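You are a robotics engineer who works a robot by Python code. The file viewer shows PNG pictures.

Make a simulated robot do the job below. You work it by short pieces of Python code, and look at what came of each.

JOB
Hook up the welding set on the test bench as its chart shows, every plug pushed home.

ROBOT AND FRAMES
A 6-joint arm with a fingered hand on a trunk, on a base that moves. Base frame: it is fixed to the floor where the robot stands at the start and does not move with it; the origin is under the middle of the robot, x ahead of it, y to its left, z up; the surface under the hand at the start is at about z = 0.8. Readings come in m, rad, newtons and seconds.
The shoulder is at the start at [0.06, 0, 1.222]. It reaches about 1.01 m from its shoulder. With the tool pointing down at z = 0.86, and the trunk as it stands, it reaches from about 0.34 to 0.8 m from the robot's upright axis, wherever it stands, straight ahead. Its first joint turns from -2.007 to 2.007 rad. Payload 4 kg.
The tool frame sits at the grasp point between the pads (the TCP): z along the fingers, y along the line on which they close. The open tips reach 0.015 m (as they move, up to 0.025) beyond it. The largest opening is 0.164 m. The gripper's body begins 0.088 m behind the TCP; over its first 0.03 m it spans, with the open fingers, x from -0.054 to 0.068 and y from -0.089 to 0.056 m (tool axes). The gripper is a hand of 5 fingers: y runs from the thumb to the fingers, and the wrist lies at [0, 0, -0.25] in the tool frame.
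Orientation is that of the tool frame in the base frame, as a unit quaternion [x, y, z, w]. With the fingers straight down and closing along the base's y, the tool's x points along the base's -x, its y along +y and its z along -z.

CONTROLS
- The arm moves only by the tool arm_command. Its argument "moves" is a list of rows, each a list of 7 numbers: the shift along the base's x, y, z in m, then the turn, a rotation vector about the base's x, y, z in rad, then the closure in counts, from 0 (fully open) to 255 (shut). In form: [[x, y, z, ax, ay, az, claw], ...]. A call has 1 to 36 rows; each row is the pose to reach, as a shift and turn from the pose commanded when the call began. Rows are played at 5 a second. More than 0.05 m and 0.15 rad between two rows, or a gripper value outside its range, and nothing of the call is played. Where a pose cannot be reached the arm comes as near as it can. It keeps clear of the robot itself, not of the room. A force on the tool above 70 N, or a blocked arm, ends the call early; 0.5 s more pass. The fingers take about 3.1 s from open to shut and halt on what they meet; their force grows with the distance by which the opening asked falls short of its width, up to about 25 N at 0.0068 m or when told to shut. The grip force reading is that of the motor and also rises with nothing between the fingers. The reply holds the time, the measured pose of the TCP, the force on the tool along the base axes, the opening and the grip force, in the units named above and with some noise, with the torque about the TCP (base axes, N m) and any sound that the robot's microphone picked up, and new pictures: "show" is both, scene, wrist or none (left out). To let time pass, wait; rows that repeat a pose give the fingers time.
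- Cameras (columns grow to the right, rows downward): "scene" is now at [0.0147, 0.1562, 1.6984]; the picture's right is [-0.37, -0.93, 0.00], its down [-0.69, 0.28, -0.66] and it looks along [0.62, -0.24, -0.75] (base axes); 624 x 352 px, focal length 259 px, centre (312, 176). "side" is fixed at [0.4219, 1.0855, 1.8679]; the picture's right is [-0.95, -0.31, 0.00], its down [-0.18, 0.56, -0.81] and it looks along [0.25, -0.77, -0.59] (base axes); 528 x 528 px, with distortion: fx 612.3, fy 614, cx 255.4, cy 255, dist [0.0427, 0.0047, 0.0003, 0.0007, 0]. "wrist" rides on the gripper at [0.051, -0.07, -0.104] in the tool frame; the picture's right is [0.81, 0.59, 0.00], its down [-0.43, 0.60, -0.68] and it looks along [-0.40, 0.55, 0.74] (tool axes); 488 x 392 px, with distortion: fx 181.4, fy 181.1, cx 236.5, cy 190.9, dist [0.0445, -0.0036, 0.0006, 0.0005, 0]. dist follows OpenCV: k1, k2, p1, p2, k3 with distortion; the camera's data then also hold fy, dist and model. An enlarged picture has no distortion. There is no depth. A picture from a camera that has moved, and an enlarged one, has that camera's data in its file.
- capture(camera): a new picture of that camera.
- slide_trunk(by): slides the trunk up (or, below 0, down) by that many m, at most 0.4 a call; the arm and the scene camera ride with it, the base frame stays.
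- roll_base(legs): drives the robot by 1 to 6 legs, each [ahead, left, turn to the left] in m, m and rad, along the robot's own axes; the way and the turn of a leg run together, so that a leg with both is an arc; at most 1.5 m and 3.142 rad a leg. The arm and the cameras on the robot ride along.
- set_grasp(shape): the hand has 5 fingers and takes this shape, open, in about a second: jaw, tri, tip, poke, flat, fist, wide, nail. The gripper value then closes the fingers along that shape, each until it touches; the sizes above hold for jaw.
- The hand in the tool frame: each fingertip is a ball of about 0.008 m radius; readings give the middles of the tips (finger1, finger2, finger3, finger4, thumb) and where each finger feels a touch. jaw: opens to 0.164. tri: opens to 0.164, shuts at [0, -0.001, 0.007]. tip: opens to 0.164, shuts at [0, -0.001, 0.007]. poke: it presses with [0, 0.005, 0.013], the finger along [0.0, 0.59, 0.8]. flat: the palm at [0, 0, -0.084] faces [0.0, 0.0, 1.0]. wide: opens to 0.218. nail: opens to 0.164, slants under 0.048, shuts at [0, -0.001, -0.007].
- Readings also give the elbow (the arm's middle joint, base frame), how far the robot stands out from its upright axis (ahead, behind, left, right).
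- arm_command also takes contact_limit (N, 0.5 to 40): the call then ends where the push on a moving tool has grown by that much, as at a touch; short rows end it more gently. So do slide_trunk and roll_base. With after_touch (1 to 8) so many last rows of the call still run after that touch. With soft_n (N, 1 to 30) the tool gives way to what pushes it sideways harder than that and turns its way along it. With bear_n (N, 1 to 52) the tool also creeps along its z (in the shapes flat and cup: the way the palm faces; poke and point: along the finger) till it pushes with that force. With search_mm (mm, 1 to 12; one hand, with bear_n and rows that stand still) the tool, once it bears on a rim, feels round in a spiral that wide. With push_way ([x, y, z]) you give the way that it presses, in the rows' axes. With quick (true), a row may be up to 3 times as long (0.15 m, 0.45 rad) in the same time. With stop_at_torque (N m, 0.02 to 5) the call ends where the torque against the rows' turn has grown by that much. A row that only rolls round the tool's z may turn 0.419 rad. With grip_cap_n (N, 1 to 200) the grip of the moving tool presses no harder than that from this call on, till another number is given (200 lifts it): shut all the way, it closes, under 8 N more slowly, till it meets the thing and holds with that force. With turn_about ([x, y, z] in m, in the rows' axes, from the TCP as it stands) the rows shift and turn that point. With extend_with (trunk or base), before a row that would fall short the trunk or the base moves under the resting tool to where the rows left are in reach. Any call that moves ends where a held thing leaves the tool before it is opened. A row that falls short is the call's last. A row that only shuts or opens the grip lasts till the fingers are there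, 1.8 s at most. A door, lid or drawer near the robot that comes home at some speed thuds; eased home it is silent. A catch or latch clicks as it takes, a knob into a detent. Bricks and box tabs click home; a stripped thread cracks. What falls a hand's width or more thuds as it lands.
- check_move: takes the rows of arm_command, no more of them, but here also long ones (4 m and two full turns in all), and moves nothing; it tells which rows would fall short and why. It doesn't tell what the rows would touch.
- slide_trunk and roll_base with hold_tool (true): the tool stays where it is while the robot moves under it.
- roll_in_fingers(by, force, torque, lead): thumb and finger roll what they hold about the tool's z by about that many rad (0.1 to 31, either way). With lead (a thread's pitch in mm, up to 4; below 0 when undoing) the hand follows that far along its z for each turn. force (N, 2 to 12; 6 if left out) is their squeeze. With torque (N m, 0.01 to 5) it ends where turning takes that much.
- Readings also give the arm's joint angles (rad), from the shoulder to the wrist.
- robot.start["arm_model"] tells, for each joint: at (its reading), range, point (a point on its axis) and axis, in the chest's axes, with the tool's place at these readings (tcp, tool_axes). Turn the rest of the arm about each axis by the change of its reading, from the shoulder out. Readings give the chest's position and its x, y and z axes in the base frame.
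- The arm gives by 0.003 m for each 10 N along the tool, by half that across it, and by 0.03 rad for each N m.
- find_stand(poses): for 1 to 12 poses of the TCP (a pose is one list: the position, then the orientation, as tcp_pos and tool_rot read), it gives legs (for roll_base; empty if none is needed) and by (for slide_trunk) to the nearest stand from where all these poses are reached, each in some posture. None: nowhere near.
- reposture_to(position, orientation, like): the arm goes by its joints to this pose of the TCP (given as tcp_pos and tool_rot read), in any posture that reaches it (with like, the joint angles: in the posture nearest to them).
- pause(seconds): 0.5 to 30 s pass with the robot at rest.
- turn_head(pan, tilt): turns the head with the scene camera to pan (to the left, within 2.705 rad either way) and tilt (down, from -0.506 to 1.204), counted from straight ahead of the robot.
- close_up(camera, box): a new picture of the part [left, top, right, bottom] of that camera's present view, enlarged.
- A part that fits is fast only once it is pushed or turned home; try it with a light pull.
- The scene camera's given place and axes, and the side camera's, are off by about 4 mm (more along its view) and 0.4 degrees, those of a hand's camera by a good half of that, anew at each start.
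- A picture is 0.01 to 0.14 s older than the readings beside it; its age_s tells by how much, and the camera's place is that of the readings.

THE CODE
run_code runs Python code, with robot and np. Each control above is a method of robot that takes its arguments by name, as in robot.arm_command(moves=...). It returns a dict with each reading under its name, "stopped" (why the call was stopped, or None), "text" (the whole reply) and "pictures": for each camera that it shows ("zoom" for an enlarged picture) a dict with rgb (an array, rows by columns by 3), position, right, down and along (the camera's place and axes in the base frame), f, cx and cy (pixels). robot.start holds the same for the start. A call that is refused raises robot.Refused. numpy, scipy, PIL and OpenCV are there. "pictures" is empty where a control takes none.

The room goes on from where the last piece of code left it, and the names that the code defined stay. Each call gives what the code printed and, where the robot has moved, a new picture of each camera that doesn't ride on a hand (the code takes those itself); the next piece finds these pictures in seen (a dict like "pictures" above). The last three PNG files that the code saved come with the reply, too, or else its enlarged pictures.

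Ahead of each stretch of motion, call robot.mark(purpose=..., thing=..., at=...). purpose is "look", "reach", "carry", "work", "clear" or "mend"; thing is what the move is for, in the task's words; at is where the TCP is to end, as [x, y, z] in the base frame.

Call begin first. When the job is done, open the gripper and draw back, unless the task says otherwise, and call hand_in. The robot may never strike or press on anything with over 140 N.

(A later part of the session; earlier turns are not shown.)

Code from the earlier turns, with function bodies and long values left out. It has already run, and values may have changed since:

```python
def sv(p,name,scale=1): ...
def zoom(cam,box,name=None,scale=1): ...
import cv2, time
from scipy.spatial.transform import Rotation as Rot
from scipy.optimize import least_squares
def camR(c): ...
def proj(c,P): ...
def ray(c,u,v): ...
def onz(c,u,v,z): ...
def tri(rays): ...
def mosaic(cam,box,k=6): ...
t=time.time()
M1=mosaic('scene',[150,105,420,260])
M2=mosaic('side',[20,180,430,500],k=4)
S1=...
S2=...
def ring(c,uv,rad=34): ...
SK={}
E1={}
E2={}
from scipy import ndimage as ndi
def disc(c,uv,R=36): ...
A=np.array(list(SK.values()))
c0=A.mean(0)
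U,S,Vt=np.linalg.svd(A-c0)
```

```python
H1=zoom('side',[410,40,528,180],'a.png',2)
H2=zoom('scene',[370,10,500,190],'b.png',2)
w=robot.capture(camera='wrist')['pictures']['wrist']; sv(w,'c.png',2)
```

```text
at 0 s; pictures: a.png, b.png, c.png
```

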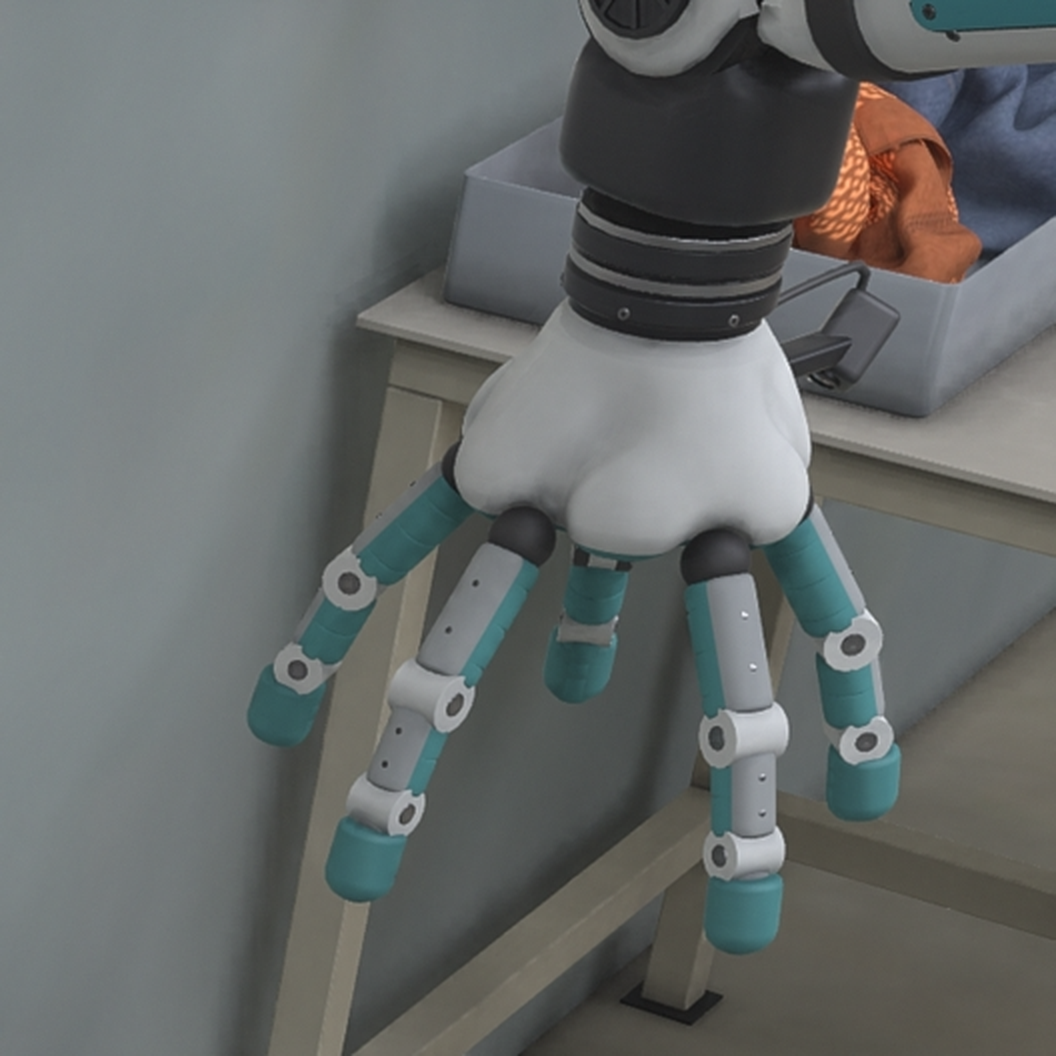

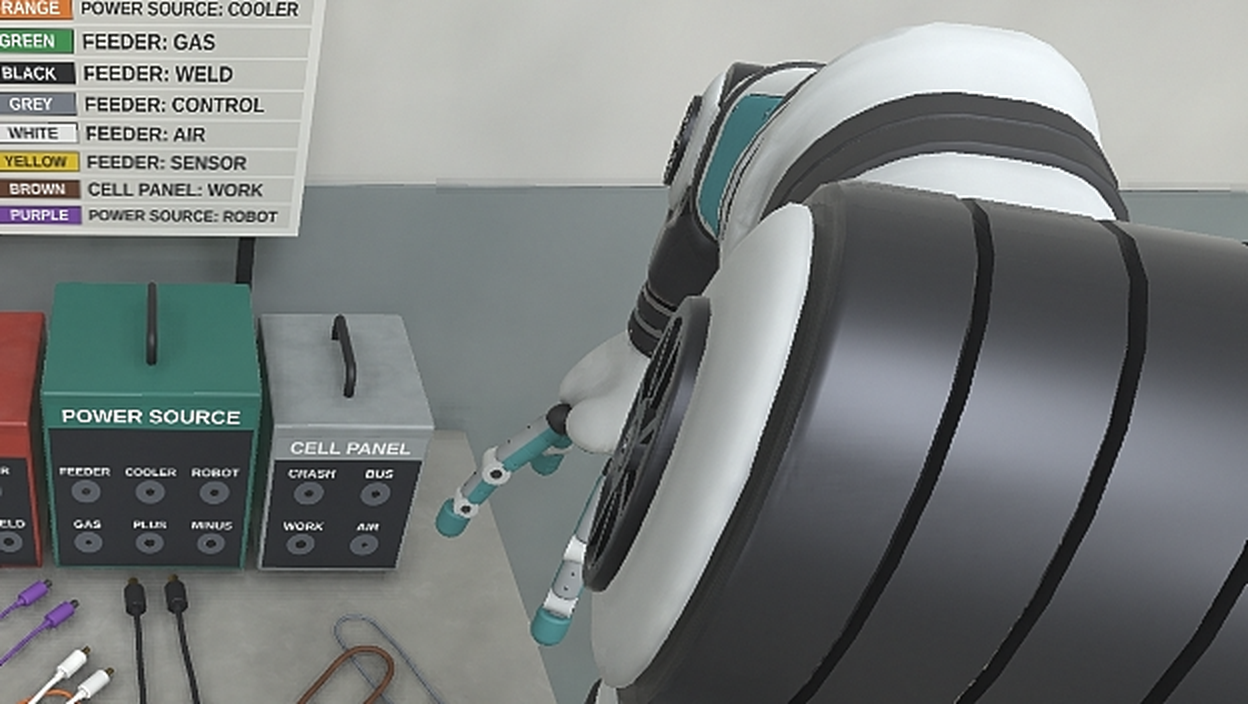

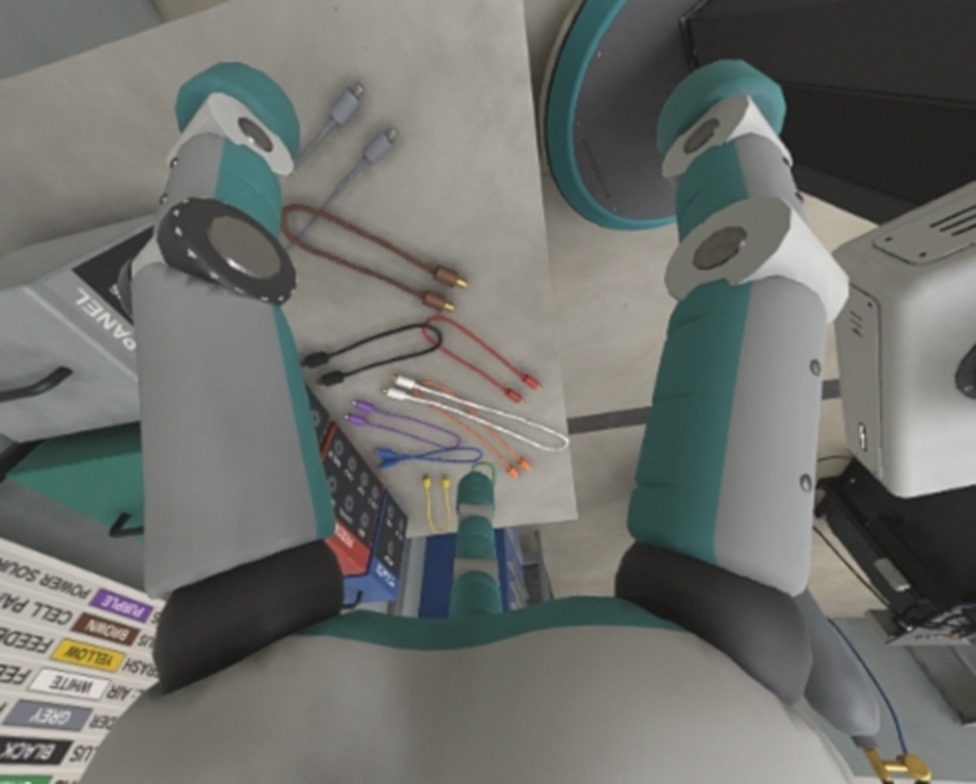

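```python
# bench frame
nv=np.array([0.9266,-0.376,0]); nv/=np.linalg.norm(nv); lv=np.array([-nv[1],nv[0],0]); up=np.array([0,0,1.])
B=np.stack([nv,lv,up],1)   # bench->base
def toB(P): return np.asarray(P)@B
def frB(p): return np.asarray(p)@B.T
for k in SK: print(k,toB(SK[k]))
# plugs: (tip px, rear px) in M1 and M2
PL={
'yellow1':((483,408),(425,398),(626,789),(555,824)),
'yellow2':((451,455),(392,444),(669,844),(596,880)),
'green1':((124,477),(187,488),(362,1141),(449,1093)),
'green2':((84,528),(147,539),(407,1212),(496,1162)),
'blue1':((595,312),(589,360),(592,637),(650,677)),
'blue2':((663,325),(630,364),(668,601),(694,650)),
'purple1':((828,322),(785,353),(809,491),(815,540)),
'purple2':((869,353),(826,385),(884,487),(891,537)),
'white1':((887,425),(847,464),(990,524),(1007,572)),
'white2':((923,457),(881,493),(1053,522),(1069,569)),
'black1':((956,319),(960,366),(910,415),(972,442)),
'black2':((1017,315),(1024,362),(952,378),(1012,403)),
'orange1':((314,660),(383,642),(851,1077),(885,1006)),
'orange2':((341,706),(412,684),(940,1079),(965,1006)),
'red1':((708,738),(773,702),(1244,823),(1245,762)),
'red2':((749,795),(814,756),(1334,826),(1331,765)),
'brown1':((1097,633),(1139,587),(1369,530),(1344,478)),
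'brown2':((1154,673),(1197,625),(1438,522),(1415,470)),
'grey1':((1459,637),(1422,591),(1554,359),(1493,348)),
'grey2':((1520,612),(1481,568),(1560,319),(1500,309)),
}
for k,(a,b,c,d) in PL.items():
    T,r1=tri([ray(M1,*a),ray(M2,*c)]); Rr,r2=tri([ray(M1,*b),ray(M2,*d)])
    T=toB(T);Rr=toB(Rr); dd=T-Rr
    print(k,T,Rr,'L %.4f ang %.1f'%(np.linalg.norm(dd),np.degrees(np.arctan2(dd[1],dd[0]))),np.round(r1[0],4),np.round(r2[0],4))
for nm,a,b in [('speck',(509,512),(816,821)),('speck2',(346,847),(1119,1159)),('Ctop',(174,74),(128,596)),('Ftop',(428,75),(412,420)),('Ptop',(817,37),(772,146)),('Cbot',(272,296),(204,885))]:
    P,r=tri([ray(M1,*a),ray(M2,*b)]); print(nm,toB(P),r[0])
for uv in [(0,857),(1470,875),(0,478),(190,143),(1466,92),(1620,540)]: print(uv,toB(onz(M1,*uv,0.8)))
```

```text
C.FLOW [0.8806 0.6528 0.9369]
C.COLD [0.88   0.6918 0.8575]
C.HOT [0.8801 0.6141 0.8573]
F.AIR [0.8807 0.4964 0.9365]
F.CONTROL [0.8806 0.4186 0.9363]
F.SENSOR [0.8806 0.3408 0.9361]
F.COLD [0.8801 0.5145 0.857 ]
F.HOT [0.8802 0.4507 0.8568]
F.GAS [0.8801 0.3869 0.8567]
F.WELD [0.8801 0.323  0.8565]
P.FEEDER [0.8806 0.2246 0.9358]
P.COOLER [0.8806 0.1494 0.9356]
P.ROBOT [0.8806 0.0741 0.9354]
P.GAS [0.8801 0.2248 0.8562]
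P.PLUS [0.8801 0.1496 0.8561]
P.MINUS [0.8801 0.0743 0.8558]
L.CRASH [ 0.8806 -0.0363  0.9352]
L.BUS [ 0.8806 -0.1143  0.9351]
L.WORK [ 0.8801 -0.0361  0.8556]
L.AIR [ 0.8801 -0.114   0.8554]
yellow1 [0.7579 0.534  0.8116] [0.7666 0.5802 0.8142] L 0.0471 ang -100.6 0.0004 0.0003
yellow2 [0.7093 0.5473 0.8123] [0.7188 0.5934 0.8146] L 0.0471 ang -101.7 0.0005 0.0002
green1 [0.6847 0.7833 0.8148] [0.6766 0.7352 0.8113] L 0.0489 ang 80.5 0.0002 0.0005
green2 [0.6368 0.7945 0.8146] [0.6278 0.7469 0.8123] L 0.0485 ang 79.2 0.0 0.001
blue1 [0.8606 0.4638 0.8163] [0.8124 0.4614 0.8106] L 0.0485 ang 2.9 0.0002 0.0006
blue2 [0.8515 0.4078 0.8115] [0.8082 0.428  0.811 ] L 0.0478 ang -25.0 0.0006 0.0008
purple1 [0.8552 0.2739 0.8128] [0.8204 0.306  0.8117] L 0.0473 ang -42.6 0.0009 0.0006
purple2 [0.8201 0.2388 0.8129] [0.7861 0.2709 0.8107] L 0.0469 ang -43.4 0.0009 0.0002
white1 [0.7438 0.2211 0.8122] [0.7061 0.2494 0.8112] L 0.0471 ang -36.9 0.0007 0.0013
white2 [0.7136 0.1926 0.8112] [0.6773 0.2225 0.8123] L 0.0471 ang -39.4 0.0014 0.0011
black1 [0.8575 0.1701 0.8137] [0.805  0.1661 0.8143] L 0.0527 ang 4.4 0.0001 0.0008
black2 [0.8616 0.1205 0.8146] [0.811  0.1153 0.8138] L 0.0509 ang 5.8 0.0001 0.0013
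orange1 [0.5266 0.5971 0.8133] [0.5412 0.5539 0.8148] L 0.0457 ang 108.6 0.0005 0.0002
orange2 [0.4911 0.5689 0.8137] [0.5093 0.5264 0.8139] L 0.0462 ang 113.2 0.0004 0.0006
red1 [0.4716 0.3253 0.8114] [0.4986 0.2857 0.811 ] L 0.0479 ang 124.3 0.0006 0.0001
red2 [0.4312 0.2944 0.8116] [0.4589 0.2555 0.8112] L 0.0477 ang 125.4 0.0008 0.0003
brown1 [0.5516 0.0696 0.8158] [0.5902 0.0387 0.8176] L 0.0495 ang 141.2 0.0 0.0011
brown2 [0.5218 0.0328 0.8143] [0.5587 0.0011 0.8177] L 0.0488 ang 139.4 0.0007 0.0011
grey1 [ 0.5539 -0.178   0.8103] [ 0.5924 -0.1597  0.8112] L 0.0426 ang -154.6 0.0001 0.0006
grey2 [ 0.5749 -0.2243  0.81  ] [ 0.613  -0.2053  0.8106] L 0.0426 ang -153.5 0.0004 0.0005
speck [0.6494 0.4888 0.8224] 0.0012671254939350892
speck2 [0.3965 0.5421 0.8045] 7.984116929435612e-05
Ctop [0.8842 0.7342 1.0281] 0.0013926648527818205
Ftop [0.8858 0.5508 1.0277] 0.0009661138279584527
Ptop [0.8823 0.266  1.0666] 0.0012426939412789539
Cbot [0.8815 0.7349 0.8127] 0.0005981159779260989
(0, 857) [0.3902 0.7571 0.8   ]
(1470, 875) [ 0.3857 -0.1535  0.8   ]
(0, 478) [0.6949 0.8867 0.8   ]
(190, 143) [1.0972 0.8817 0.8   ]
(1466, 92) [ 1.1851 -0.3134  0.8   ]
(1620, 540) [ 0.6463 -0.3157  0.8   ]
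at 0 s; pictures: none, as the robot has not moved
```

```python
robot.mark(purpose='reach',thing='first plug',at=[0.3701,-0.3113,1.2411])
r=robot.set_grasp(shape='nail'); print(r['text'])
H1=zoom('side',[400,40,528,180],'a.png',2)
w=robot.capture(camera='wrist')['pictures']['wrist']; sv(w,'c.png',2)
```

```text
time: 0.9
tcp_pos: [0.3704, -0.3111, 1.2411]
tool_rot: [-0.002, 1.0, 0.0, 0.0]
wrist_force: [0.4, -0.2, 0.4]
wrist_torque: [0.01, 0.01, -0.01]
width: 0.164
finger_force: 0.0
shape: nail
fingertips: [[0.1106, -0.0356, -0.0093], [0.053, 0.0732, 0.0071], [-0.0529, 0.0733, 0.0075], [-0.1108, -0.0361, -0.0086], [-0.0006, -0.0899, 0.0073]]
joint angles: [0.785, 0.009, 0.0, 1.861, 0.0, 1.271, -2.356]
elbow: [0.0874, -0.0281, 1.5746]
trunk travel left (down, up): [-0.75, 0.24]
robot x, y, heading: [0.0032, 0.0004, 0.001]
stands out: [0.496, 0.308, 0.308, 0.41]
chest position: [0.0004, -0.0002, 1.2208]
chest axes: [[1.0, 0.0, -0.0005], [0.0, 1.0, 0.0], [0.0005, 0.0, 1.0]]
head pan, tilt: [-0.377, 0.843]
at 1 s; pictures: scene, side, a.png, c.png
```

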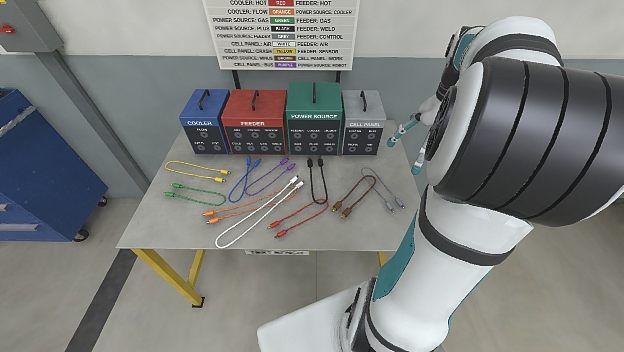

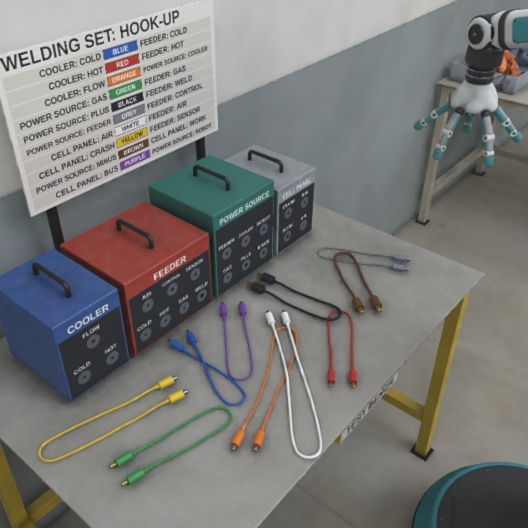

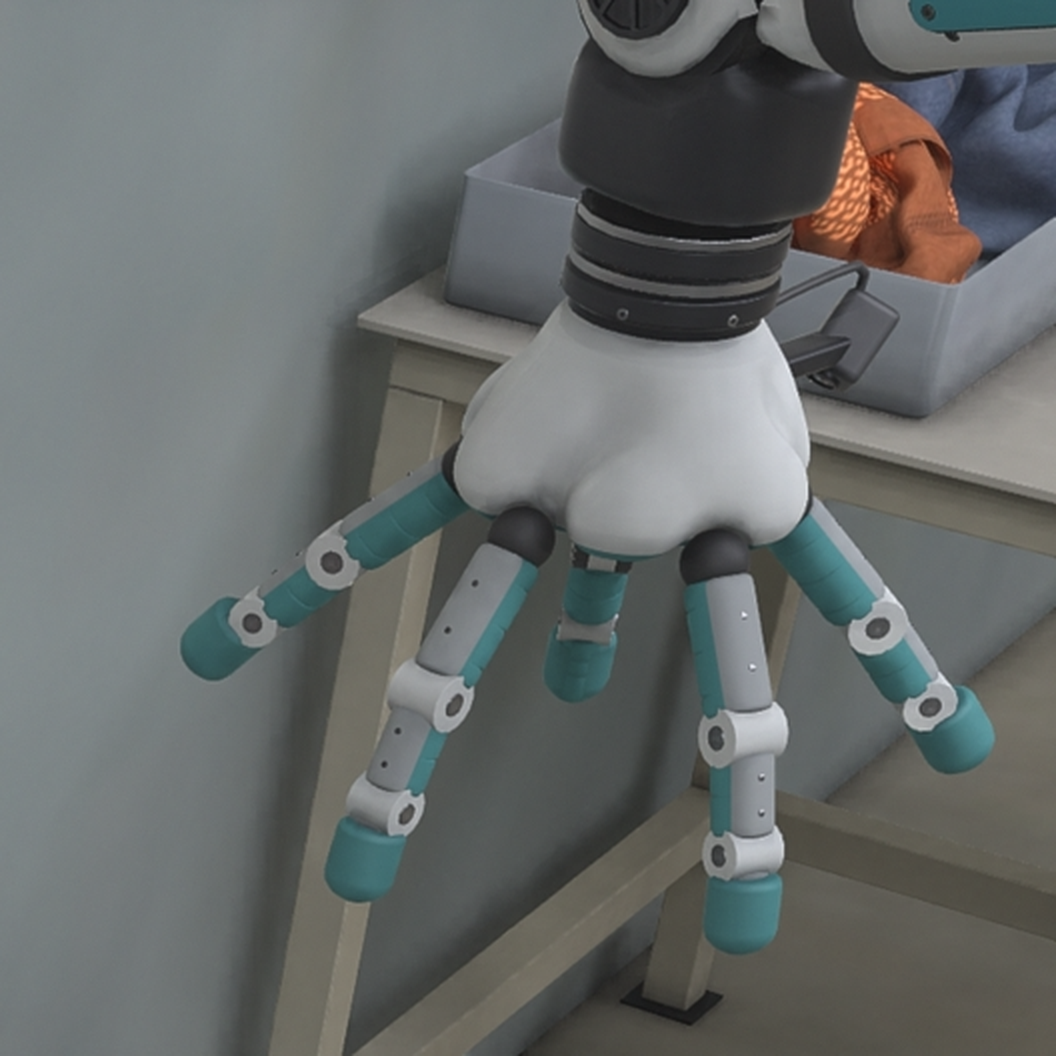

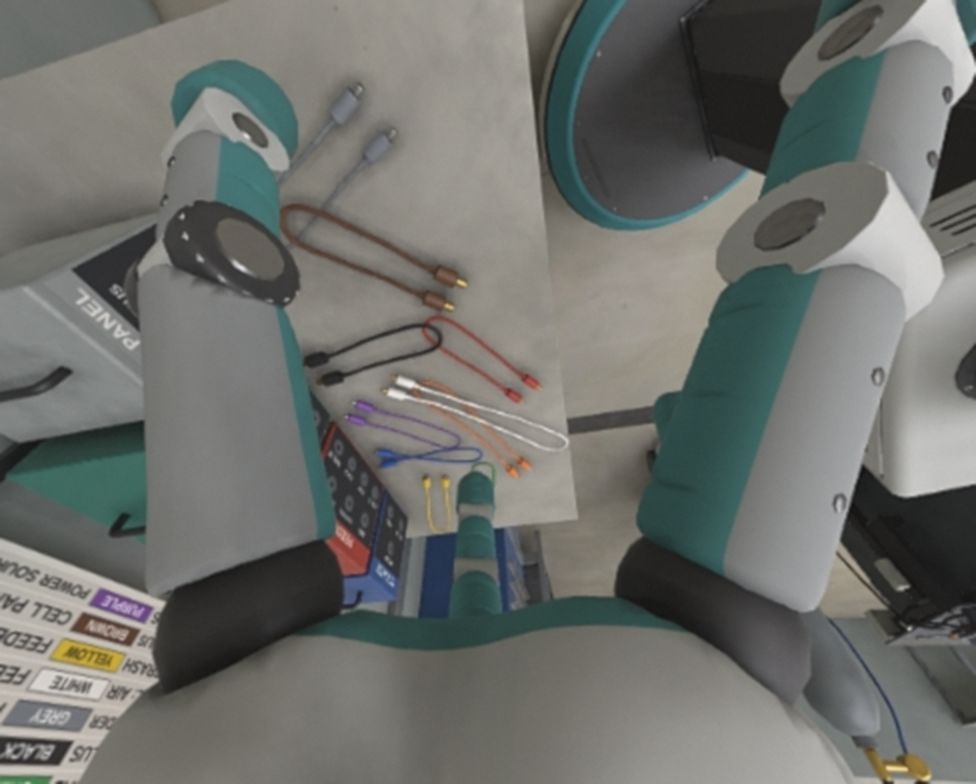

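```python
AM=robot.start['arm_model']
AT=np.array(AM['at']); RNG=np.array(AM['range']); JP=np.array(AM['point']); JA=np.array(AM['axis'])
def fk(q,full=False):
    R=np.eye(3); t=np.zeros(3); pts=[]
    for i in range(7):
        pts.append(R@JP[i]+t)
        if i==2: continue
        Ri=Rot.from_rotvec(JA[i]/np.linalg.norm(JA[i])*(q[i]-AT[i])).as_matrix()
        t=t+R@(JP[i]-Ri@JP[i]); R=R@Ri
    p=R@np.array(AM['tcp'])+t; Rt=R@np.array(AM['tool_axes']).T
    return (p,Rt,pts) if full else (p,Rt)
IDX=[0,1,3,4,5,6]
def ik(p,R,q0):
    def f(x):
        q=np.zeros(7); q[IDX]=x; a,b=fk(q)
        return np.r_[a-p,0.3*Rot.from_matrix(b@R.T).as_rotvec()]
    x0=np.clip(np.array(q0)[IDX],RNG[IDX,0]+1e-3,RNG[IDX,1]-1e-3)
    s=least_squares(f,x0,bounds=(RNG[IDX,0],RNG[IDX,1])); q=np.zeros(7); q[IDX]=s.x
    return q,np.linalg.norm(s.fun)
def RB(yaw,t=0,roll=0):
    # tool orientation in the bench frame: tool +y along heading yaw (deg), leaning back by t
    R0=np.array([[0,1,0],[1,0,0],[0,0,-1.]])  # columns x=l, y=n, z=-up
    return (Rot.from_euler('z',yaw,degrees=True)*Rot.from_euler('x',roll,degrees=True)*Rot.from_euler('y',-t,degrees=True)).as_matrix()@R0
print(RB(0,8))
tg={'C.COLD':([0.832,0.692,0.862],RB(0,0)),'C.FLOW':([0.832,0.653,0.942],RB(0,0)),'L.AIR':([0.832,-0.114,0.862],RB(0,0)),'L.BUS':([0.832,-0.114,0.942],RB(0,0)),
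'red2':([0.47,0.24,0.82],RB(125)),'red2hi':([0.47,0.24,0.90],RB(125)),'green':([0.62,0.73,0.82],RB(80)),'grey':([0.61,-0.2,0.82],RB(-154)),'brown':([0.6,0.03,0.82],RB(141))}
for n0,zt in [(0.13,1.2208),(0.16,1.2208),(0.19,1.2208)]:
    print(n0,zt)
    for k,(p,R) in tg.items():
        pc=np.array(p)-[n0,0.29,zt]; th=np.arctan2(pc[1],pc[0]-0.06); yaw=np.arctan2(R[1,1],R[0,1])
        q,e=ik(pc,R,[-th,0.6,0,1.3,0,1.2,(th-yaw+np.pi)%(2*np.pi)-np.pi]); print('  ',k,q,round(e,4))
poses=[list(frB(p))+list(Rot.from_matrix(B@R).as_quat()) for p,R in tg.values()]
print(robot.find_stand(poses=[[float(x) for x in p] for p in poses])['text'])
z=zoom('side',[300,330,528,528],'a.png',1.5)
z=zoom('scene',[230,220,460,352],'b.png',1.5)
```

```text
[[ 0.      0.9903  0.1392]
 [ 1.      0.      0.    ]
 [ 0.      0.1392 -0.9903]]
0.13 1.2208
   C.COLD [-0.5588  1.6047  0.      0.2059  0.0002  1.3235  0.5586] 0.0037
   C.FLOW [-0.514   1.2407  0.      0.6927  0.0002  1.2086  0.5137] 0.0
   L.AIR [ 0.5614  1.6046  0.      0.2059 -0.0003  1.3218 -0.5615] 0.0046
   L.BUS [ 0.5613  1.4379  0.      0.3217 -0.0003  1.3824 -0.5614] 0.0
   red2 [ 0.1763  0.6669  0.      2.4816  0.0137 -0.0064 -2.3717] 0.0
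   red2hi [ 0.1762  0.3648  0.      2.5654 -0.0004  0.212  -2.3576] 0.0001
   green [-0.7961  1.0698  0.      1.3808  0.0006  0.6913 -0.6007] 0.0
   grey [ 0.8617  1.1393  0.      1.2339 -0.0005  0.7687  1.8264] 0.0
   brown [ 0.56    0.8472  0.      1.8877 -0.0181  0.4071 -3.002 ] 0.0022
0.16 1.2208
   C.COLD [-0.5805  1.3623  0.      0.6681  0.0003  1.1116  0.5802] 0.0
   C.FLOW [-0.5347  1.1181  0.      0.9238  0.0003  1.1001  0.5344] 0.0
   L.AIR [ 0.5831  1.3693  0.      0.6545 -0.0003  1.1182 -0.5831] 0.0
   L.BUS [ 0.5831  1.2176  0.      0.7362 -0.0003  1.1882 -0.5831] 0.0
   red2 [ 0.1969  0.6607  0.      2.5566  0.0013 -0.0753 -2.3799] 0.0
   red2hi [ 0.1967  0.3812  0.      2.5656 -0.0008  0.2419 -2.3777] 0.0222
   green [-0.8321  1.0271  0.      1.473   0.0006  0.6418 -0.5648] 0.0
   grey [ 0.8981  1.0937  0.      1.3299 -0.0006  0.7184  1.7901] 0.0
   brown [ 0.5888  0.8142  0.      1.9719 -0.0459  0.3554 -3.002 ] 0.005
0.19 1.2208
   C.COLD [-0.6037  1.2447  0.      0.8968  0.0003  1.0005  0.6034] 0.0
   C.FLOW [-0.5569  1.0263  0.      1.0967  0.0003  1.019   0.5566] 0.0
   L.AIR [ 0.6064  1.2495  0.      0.8874 -0.0003  1.0051 -0.6064] 0.0
   L.BUS [ 0.6064  1.1062  0.      0.9462 -0.0003  1.0896 -0.6064] 0.0
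   red2 [ 0.223   0.6925  0.      2.5656 -0.0005 -0.0816 -2.4042] 0.0178
   red2hi [ 0.2226  0.4019  0.      2.5656 -0.001   0.2676 -2.4033] 0.0441
   green [-0.8707  0.9893  0.      1.5561  0.0007  0.5965 -0.5263] 0.0
   grey [ 0.9366  1.0539  0.      1.4149 -0.0006  0.6731  1.7516] 0.0
   brown [ 0.6219  0.7846  0.      2.0517 -0.0784  0.3042 -3.002 ] 0.0074
legs: [[0.375, 0.15, 0.0], [0.0, 0.0, -0.262]]
by: 0.2
at 1 s; pictures: scene, side, a.png, b.png
```

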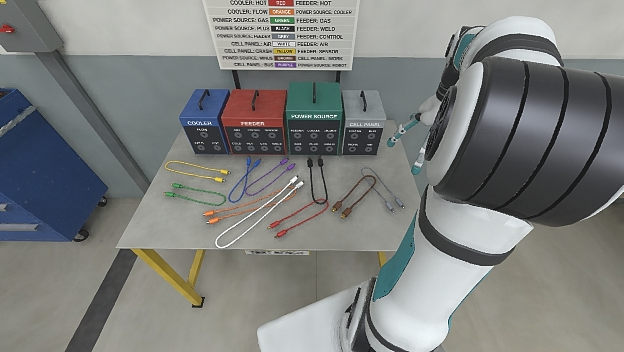

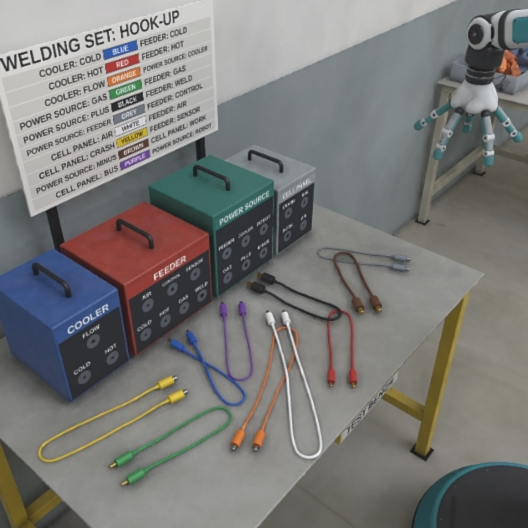

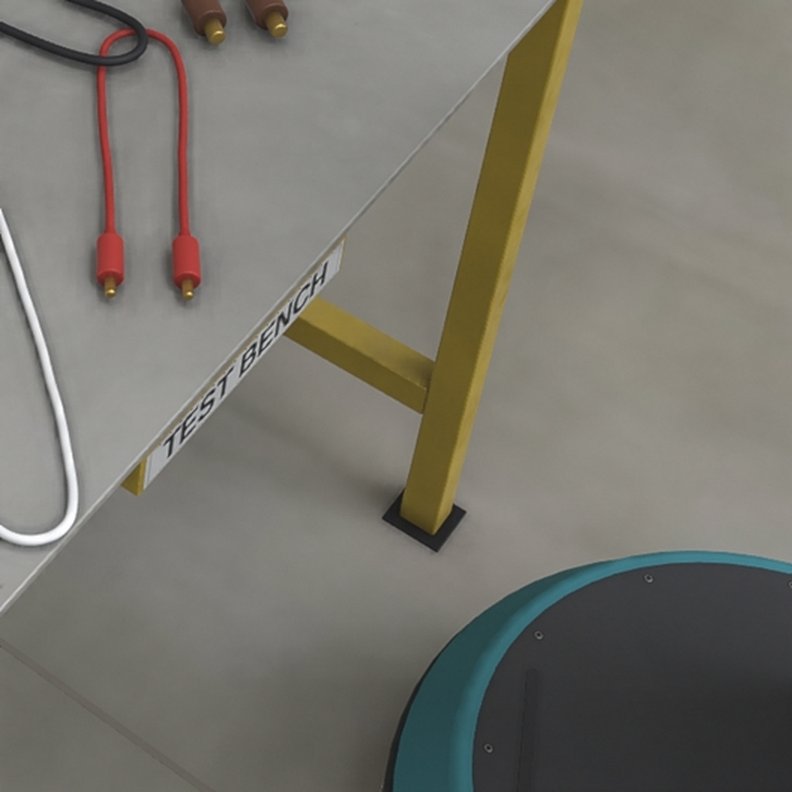

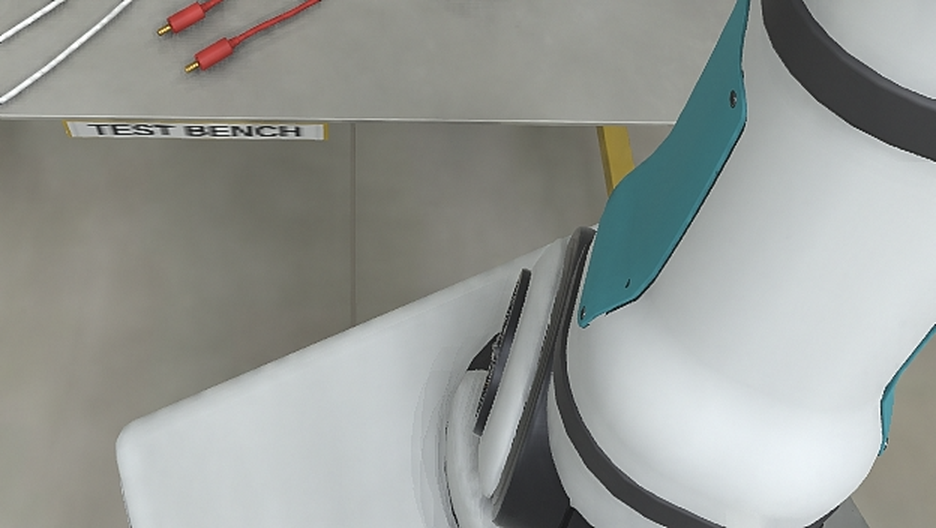

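```python
th=np.arctan2(nv[1],nv[0]); tgt=frB([0.155,0.285,0])[:2]
V=np.array([[np.sin(th)/th,-(1-np.cos(th))/th],[(1-np.cos(th))/th,np.sin(th)/th]])
ab=np.linalg.solve(V,tgt); print(tgt,th,ab)
robot.mark(purpose='reach',thing='brown lead, first plug',at=[float(x) for x in frB([0.525,-0.026,1.24])])
r=robot.roll_base(legs=[[float(ab[0]),float(ab[1]),float(th)]]); print(r['text'])
print(toB(r['tcp_pos']),toB(r['chest position']))
w=robot.capture(camera='wrist')['pictures']['wrist']; sv(w,'c.png',2)
```

```text
[0.2508 0.2058] -0.3854831233962651 [0.208  0.2516]
time: 3.4
tcp_pos: [0.4769, -0.2187, 1.2412]
tool_rot: [0.192, 0.981, 0.0, 0.0]
wrist_force: [-0.2, -0.3, 0.3]
wrist_torque: [0.01, 0.04, 0.01]
width: 0.164
finger_force: 0.1
shape: nail
fingertips: [[0.1121, -0.0368, -0.0107], [0.053, 0.0732, 0.0071], [-0.0529, 0.0733, 0.0075], [-0.112, -0.0357, -0.011], [-0.0006, -0.0899, 0.0073]]
joint angles: [0.785, 0.01, 0.0, 1.861, 0.0, 1.271, -2.354]
elbow: [0.3198, 0.1455, 1.5719]
trunk travel left (down, up): [-0.75, 0.24]
robot x, y, heading: [0.2454, 0.2094, -0.381]
stands out: [0.497, 0.314, 0.312, 0.41]
chest position: [0.2488, 0.208, 1.2207]
chest axes: [[0.9273, -0.3744, -0.0007], [0.3744, 0.9273, -0.0001], [0.0007, -0.0002, 1.0]]
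head pan, tilt: [-0.377, 0.843]
[ 0.5241 -0.0233  1.2412] [0.1523 0.2863 1.2207]
at 3 s; pictures: scene, side, c.png
```

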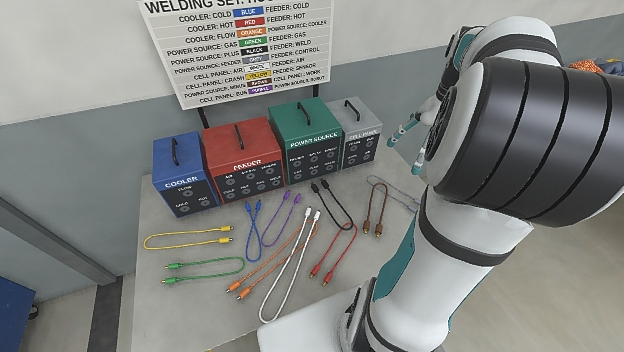

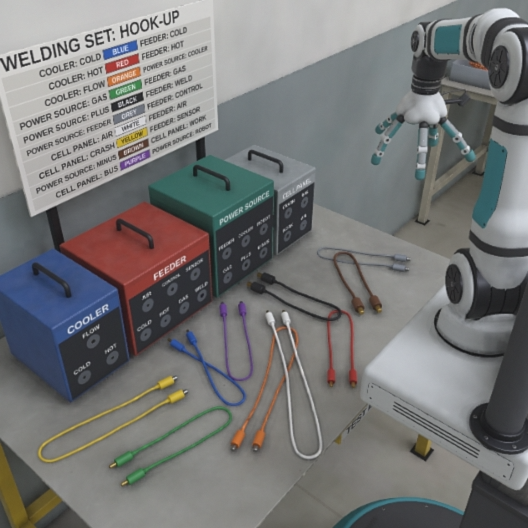

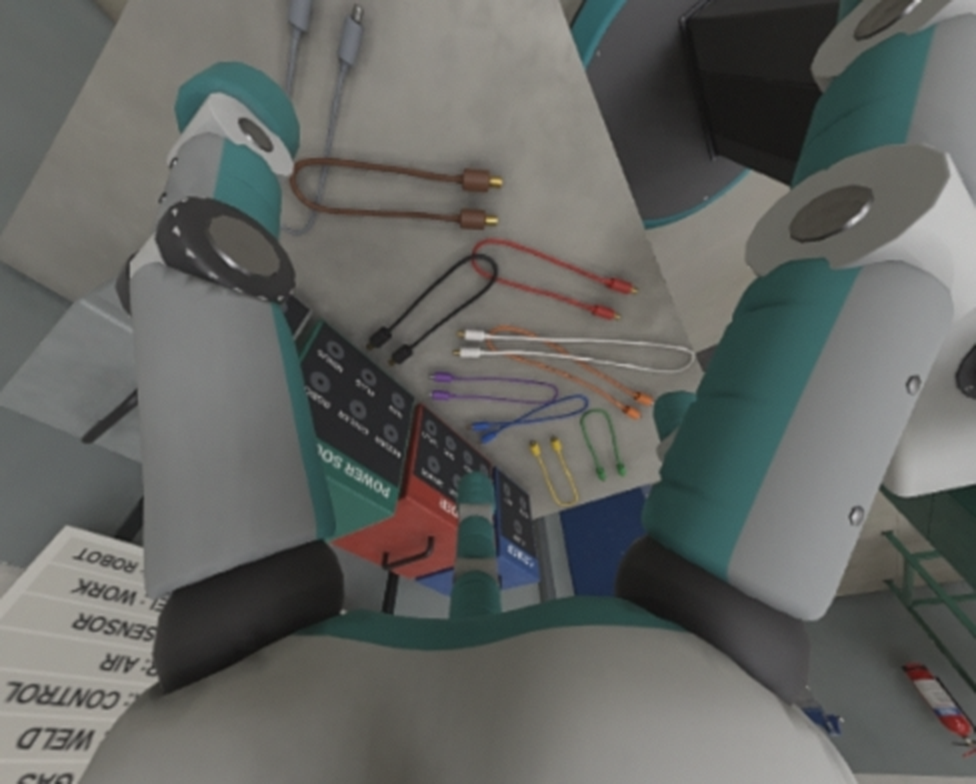

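```python
from scipy.ndimage import map_coordinates
CB0={}
def camB(c):
    # camera dict moved to the bench frame
    d=dict(c); 
    for k in('position','right','down','along'): d[k]=toB(np.array(c[k],float))
    return d
SKB={k:toB(v) for k,v in SK.items()}
def samp(c,P,gray=True,blur=0):
    uv=proj(c,P.reshape(-1,3)); im=c['rgb'].astype(np.float32)
    if blur: im=cv2.GaussianBlur(im,(0,0),blur)
    out=np.stack([map_coordinates(im[...,i],[uv[:,1],uv[:,0]],order=1,cval=np.nan) for i in range(3)],-1).reshape(P.shape[:-1]+(3,))
    return out.mean(-1) if gray else out
def patch(c,P0,half=0.03,res=0.00025,gray=False):
    g=np.arange(-half,half+1e-9,res); Y,Zz=np.meshgrid(-g,-g)
    return samp(c,np.stack([np.full_like(Y,P0[0]),P0[1]+Y,P0[2]+Zz],-1),gray)
def findsock(c,P0,R=0.0164,search=0.010,verbose=False):
    # c in the bench frame; returns centre on the plane n=P0[0], inlier share
    res=0.00025; half=R+search+0.004
    g=patch(c,P0,half,res,True); ok=~np.isnan(g); 
    if ok.mean()<0.5: return None
    g=np.where(ok,g,np.nanmedian(g)).astype(np.float32); g=cv2.GaussianBlur(g,(0,0),2)
    gx=cv2.Sobel(g,cv2.CV_32F,1,0)/8; gy=cv2.Sobel(g,cv2.CV_32F,0,1)/8; m=np.hypot(gx,gy); w=1/(m+0.6); gx*=w; gy*=w
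    n=int(R/res)+6; yy,xx=np.mgrid[-n:n+1,-n:n+1]; rr=np.hypot(xx,yy)+1e-6; k=np.exp(-0.5*((rr-R/res)/2)**2)
    sc=cv2.filter2D(gx,-1,(-xx/rr*k).astype(np.float32))+cv2.filter2D(gy,-1,(-yy/rr*k).astype(np.float32))
    c0=g.shape[0]//2; s=int(search/res); sub=sc[c0-s:c0+s+1,c0-s:c0+s+1]; iy,ix=np.unravel_index(sub.argmax(),sub.shape)
    C=np.array([P0[0],P0[1]-(ix-s)*res,P0[2]-(iy-s)*res])
    a=np.linspace(0,2*np.pi,90,endpoint=False); rs=np.arange(R-0.0025,R+0.0025,0.00005)
    for it in range(2):
        P=C+np.stack([np.zeros((90,len(rs))),np.outer(np.cos(a),rs),np.outer(np.sin(a),rs)],-1)
        pr=ndi.gaussian_filter1d(np.nan_to_num(samp(c,P)),8,axis=1,order=1,mode='nearest')
        i=pr.argmin(1); st=-pr.min(1); re=rs[i]; med=np.median(st); good=(st>0.5*med)&(st<2*med)&(i>5)&(i<len(rs)-6)
        if good.sum()<15: return None
        f=lambda x:(re-(x[0]*np.cos(a)+x[1]*np.sin(a)+x[2]))[good]
        so=least_squares(lambda x:np.r_[f(x),1.0*(x[2]-R)],[0,0,R],loss='cauchy',f_scale=0.00015)
        C=C+[0,so.x[0],so.x[1]]
    inl=(np.abs(f(so.x))<0.0003).sum()/90
    return C,inl,so.x[2]
M3=mosaic('scene',[150,125,400,225])
W0=mosaic('wrist',[145,160,275,280],k=6)
pose0=robot.capture(camera='wrist'); print(pose0.keys())
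OBS=[]
for nm,c in [('scene0',M1),('side',M2),('scene1',M3),('wrist',W0)]:
    cb=camB(c)
    for k in SKB:
        o=findsock(cb,SKB[k])
        if o is not None:
            if o[1]>0.6: OBS.append(dict(cam=nm,c={a:b for a,b in cb.items() if a!='rgb'},k=k,uv=proj(cb,o[0])[0]))
            print(nm,k,np.round((o[0]-SKB[k])*1000,2),round(o[1],2),round(o[2]*1000,2))
sv(W0,'a.png')
```

```text
dict_keys(['stopped', 'text', 'taken', 'pictures'])
scene0 C.FLOW [ 0.   -0.19  0.35] 0.97 17.06
scene0 C.COLD [ 0.   -0.16  0.21] 0.98 17.01
scene0 C.HOT [ 0.   -0.08  0.03] 0.97 17.0
scene0 F.AIR [ 0.   -0.06 -0.01] 0.96 17.07
scene0 F.CONTROL [ 0.   -0.02 -0.19] 0.97 17.07
scene0 F.SENSOR [ 0.   -0.01 -0.37] 0.98 17.08
scene0 F.COLD [ 0.   -0.   -0.22] 0.99 17.02
scene0 F.HOT [ 0.    0.01 -0.4 ] 0.96 17.05
scene0 F.GAS [ 0.    0.02 -0.49] 0.98 17.07
scene0 F.WELD [ 0.    0.06 -0.61] 1.0 17.05
scene0 P.FEEDER [ 0.    0.01 -0.63] 0.99 17.07
scene0 P.COOLER [ 0.    0.   -0.81] 1.0 17.06
scene0 P.ROBOT [ 0.    0.05 -0.95] 1.0 17.08
scene0 P.GAS [ 0.    0.03 -0.84] 0.99 17.07
scene0 P.PLUS [ 0.    0.05 -1.01] 1.0 17.05
scene0 P.MINUS [ 0.    0.07 -1.17] 1.0 17.06
scene0 L.CRASH [ 0.    0.08 -1.17] 1.0 17.13
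scene0 L.BUS [ 0.    0.03 -1.37] 0.99 17.14
scene0 L.WORK [ 0.    0.03 -1.45] 1.0 17.09
scene0 L.AIR [ 0.   -0.02 -1.64] 0.99 17.1
side C.FLOW [ 0.   -0.23 -0.7 ] 1.0 17.08
side C.COLD [ 0.   -0.19 -0.63] 1.0 17.04
side C.HOT [ 0.   -0.18 -0.42] 1.0 17.02
side F.AIR [ 0.   -0.19 -0.3 ] 1.0 17.1
side F.CONTROL [ 0.   -0.09 -0.09] 1.0 17.08
side F.SENSOR [ 0.   -0.03  0.16] 1.0 17.08
side F.COLD [ 0.   -0.13 -0.16] 1.0 17.04
side F.HOT [ 0.   -0.09  0.  ] 1.0 17.04
side F.GAS [0.   0.06 0.22] 1.0 17.05
side F.WELD [0.   0.06 0.36] 1.0 17.05
side P.FEEDER [0.   0.03 0.36] 0.99 17.06
side P.COOLER [0.   0.13 0.54] 0.97 17.04
side P.ROBOT [0.   0.25 0.73] 0.97 17.08
side P.GAS [0.   0.15 0.61] 0.99 17.07
side P.PLUS [0.   0.31 0.78] 0.93 17.08
side P.MINUS [0.   0.38 0.99] 0.96 17.09
side L.CRASH [0.   0.42 0.97] 0.92 17.13
side L.BUS [0.   0.65 1.19] 0.91 17.14
side L.WORK [0.   0.51 1.2 ] 0.9 17.02
side L.AIR [0.   0.69 1.41] 0.89 17.04
scene1 C.FLOW [0.   0.74 3.7 ] 0.99 17.03
scene1 C.COLD [0.   0.83 4.  ] 0.99 16.98
scene1 C.HOT [0.   1.04 3.63] 0.97 17.01
scene1 F.AIR [0.   1.09 2.99] 0.98 17.04
scene1 F.CONTROL [0.   1.25 2.63] 0.99 17.05
scene1 F.SENSOR [0.   1.37 2.32] 0.96 17.05
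scene1 F.COLD [0.   1.25 3.16] 0.96 17.01
scene1 F.HOT [0.   1.39 2.86] 0.97 17.02
scene1 F.GAS [0.   1.52 2.61] 0.94 17.03
scene1 F.WELD [0.   1.62 2.3 ] 0.97 17.03
scene1 P.FEEDER [0.   1.49 1.78] 1.0 17.05
scene1 P.COOLER [0.   1.56 1.42] 0.99 17.04
scene1 P.ROBOT [0.   1.67 1.13] 1.0 17.05
scene1 P.GAS [0.   1.73 1.84] 0.98 17.04
scene1 P.PLUS [0.   1.83 1.51] 0.96 17.04
scene1 P.MINUS [0.   1.9  1.21] 0.98 17.06
scene1 L.CRASH [0.   1.73 0.59] 0.94 17.11
scene1 L.BUS [0.   1.73 0.24] 0.9 17.09
scene1 L.WORK [0.   1.97 0.63] 0.93 17.04
scene1 L.AIR [0.   1.96 0.26] 0.96 17.08
wrist C.FLOW [ 0.   -3.51  3.18] 0.82 17.04
wrist C.COLD [ 0.   -4.22  3.69] 0.84 16.99
wrist C.HOT [ 0.   -3.65  3.47] 0.88 16.99
wrist F.AIR [ 0.   -3.97 -4.91] 0.14 16.38
wrist F.CONTROL [ 0.   -1.67  2.65] 0.53 17.17
wrist F.SENSOR [ 0.   -1.45  2.5 ] 1.0 17.06
wrist F.COLD [ 0.   -2.84  2.93] 0.56 16.8
wrist F.HOT [ 0.   -2.39  3.02] 0.94 17.01
wrist F.GAS [ 0.   -1.99  2.94] 0.93 17.0
wrist F.WELD [ 0.   -1.61  2.87] 0.99 17.01
wrist P.FEEDER [ 0.   -0.84  2.3 ] 1.0 17.03
wrist P.COOLER [ 0.   -0.5   2.16] 1.0 17.05
wrist P.ROBOT [ 0.   -0.08  2.02] 1.0 17.03
wrist P.GAS [ 0.   -1.05  2.66] 1.0 17.03
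wrist P.PLUS [ 0.   -0.69  2.49] 1.0 17.03
wrist P.MINUS [ 0.   -0.23  2.34] 1.0 17.04
at 3 s; pictures: a.png
```

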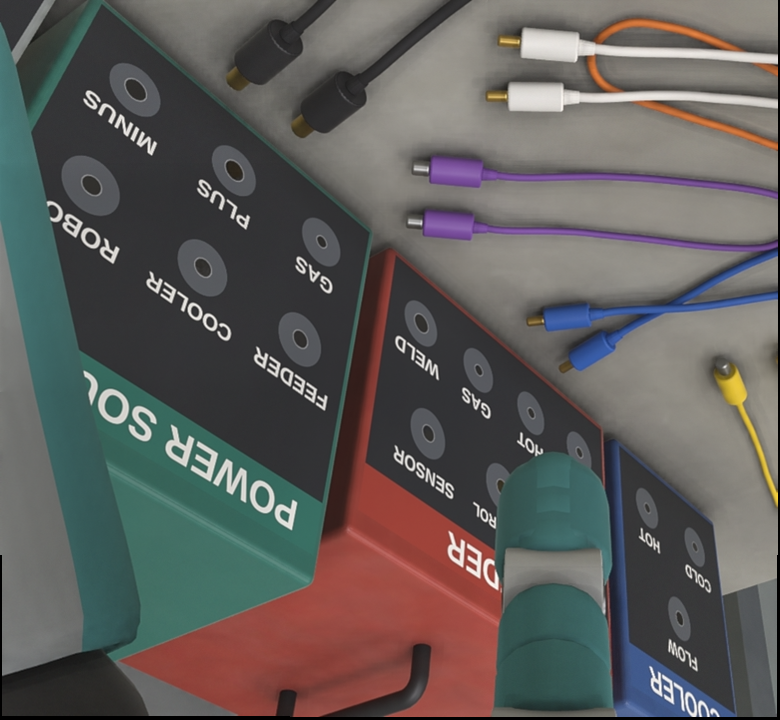

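```python
CAL={'scene':np.zeros(6),'side':np.zeros(6),'wrist':np.zeros(6)}
def rawB(c):
    d=camB(c); d['cx']=c['cx']-0.5; d['cy']=c['cy']-0.5; return d
def corr(d,x):
    R=camR(d); e=dict(d); e['position']=np.array(d['position'])+R.T@x[:3]
    R2=Rot.from_rotvec(x[3:]).as_matrix()@R; e['right'],e['down'],e['along']=R2; return e
def cal(c,name):
    e=corr(rawB(c),CAL[name]); e['raw']={a:b for a,b in rawB(c).items() if a!='rgb'}; e['name']=name; return e
KEYS=list(SKB); UPPER={k:SKB[k][2]>0.9 for k in KEYS}
OBS=[]; VIEWS=[]
def addview(c,name,minin=0.7,keys=None,verbose=False):
    e=cal(c,name) if 'raw' not in c else c
    v=len(VIEWS); n=0
    for k in keys or KEYS:
        q=(SKB[k]-e['position'])@camR(e)[2]
        if q<0.05: continue
        o=findsock(e,SKB[k],R=0.017)
        if o is not None and o[1]>minin:
            OBS.append((v,k,proj(e,o[0])[0])); n+=1
            if verbose: print(k,np.round((o[0]-SKB[k])*1000,2),round(o[1],2))
    VIEWS.append((name,e['raw'])); return n
for nm,c in [('scene',M1),('side',M2),('scene',M3),('wrist',W0)]: print(addview(c,nm))
L0=np.array([SKB[k][1] for k in KEYS])
def unpack(x):
    cl={'scene':x[0:6],'side':x[6:12],'wrist':x[12:18]}; n0,sl,zl,zu=x[18:22]; ls=x[22:42]
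    P={k:np.array([n0+sl*(ls[i]-0.29),ls[i],zu if UPPER[k] else zl]) for i,k in enumerate(KEYS)}
    return cl,P,x[42:].reshape(-1,6)
def BA():
    global SKB,CAL
    def f(x):
        cl,P,dv=unpack(x); res=[]
        for v,(nm,c) in enumerate(VIEWS):
            e=corr(corr(c,cl[nm]),dv[v]); ob=[o for o in OBS if o[0]==v]
            if ob:
                Pk=np.array([P[o[1]] for o in ob]); d=np.linalg.norm(Pk-e['position'],axis=1)[:,None]
                res.append(((proj(e,Pk)-np.array([o[2] for o in ob]))*d/e['f']/0.00012).ravel())
            sg={'wrist':(0.0003,0.001),'scene':(0.0004,0.0005),'side':(1e-5,1e-5)}[nm]
            res.append(dv[v]/np.r_[[sg[0]]*3,[sg[1]]*3])
        res+= [cl['scene']/np.r_[.003,.003,.006,[.005]*3],cl['side']/np.r_[.003,.003,.006,[.005]*3],cl['wrist']/np.r_[.0017,.0017,.003,[.003]*3]]
        return np.concatenate(res)
    x0=np.r_[CAL['scene'],CAL['side'],CAL['wrist'],0.8805,0,0.856,0.936,L0,np.zeros(6*len(VIEWS))]
    s=least_squares(f,x0,x_scale=0.001,loss='soft_l1',f_scale=2); cl,P,dv=unpack(s.x)
    sd=np.sqrt(np.diag(np.linalg.inv(s.jac.T@s.jac)))
    CAL={k:v.copy() for k,v in cl.items()}; SKB=P
    for k in cl: print(k,np.round(cl[k][:3]*1000,2),np.round(np.degrees(cl[k][3:]),3))
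    print('plane',s.x[18:22],'sd',sd[18:23],'wrist sd',sd[12:18],'rms',np.sqrt(np.mean(s.fun**2)))
    return s
s=BA()
for k in KEYS: print(k,SKB[k])
```

```text
20
20
20
13
scene [-0.12  2.13  0.99] [-0.271 -0.094  0.135]
side [-0.27 -1.36 -2.04] [-0.037  0.042 -0.123]
wrist [-0.88 -0.17 -0.69] [-0.08   0.158  0.105]
plane [0.8839 0.0018 0.8565 0.9365] sd [0.0016 0.0021 0.0024 0.0022 0.0025] wrist sd [0.0013 0.0014 0.0018 0.0012 0.0016 0.0019] rms 0.2145876533336591
C.FLOW [0.8846 0.6519 0.9365]
C.COLD [0.8847 0.6909 0.8565]
C.HOT [0.8845 0.6129 0.8565]
F.AIR [0.8843 0.4951 0.9365]
F.CONTROL [0.8842 0.4172 0.9365]
F.SENSOR [0.884  0.3393 0.9365]
F.COLD [0.8843 0.5131 0.8565]
F.HOT [0.8842 0.4492 0.8565]
F.GAS [0.8841 0.3853 0.8565]
F.WELD [0.884  0.3213 0.8565]
P.FEEDER [0.8838 0.2229 0.9365]
P.COOLER [0.8837 0.1477 0.9365]
P.ROBOT [0.8836 0.0724 0.9365]
P.GAS [0.8838 0.2229 0.8565]
P.PLUS [0.8837 0.1477 0.8565]
P.MINUS [0.8836 0.0724 0.8565]
L.CRASH [ 0.8834 -0.038   0.9365]
L.BUS [ 0.8832 -0.116   0.9365]
L.WORK [ 0.8834 -0.038   0.8565]
L.AIR [ 0.8832 -0.116   0.8565]
at 3 s; pictures: none, as the robot has not moved
```

```python
from scipy.spatial import ConvexHull
from matplotlib.path import Path as MPath
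```

```text
Traceback (most recent call last):
  File "code14", line 3, in <module>
    from matplotlib.path import Path as MPath
ModuleNotFoundError: No module named 'matplotlib'
at 3 s; pictures: none, as the robot has not moved
```

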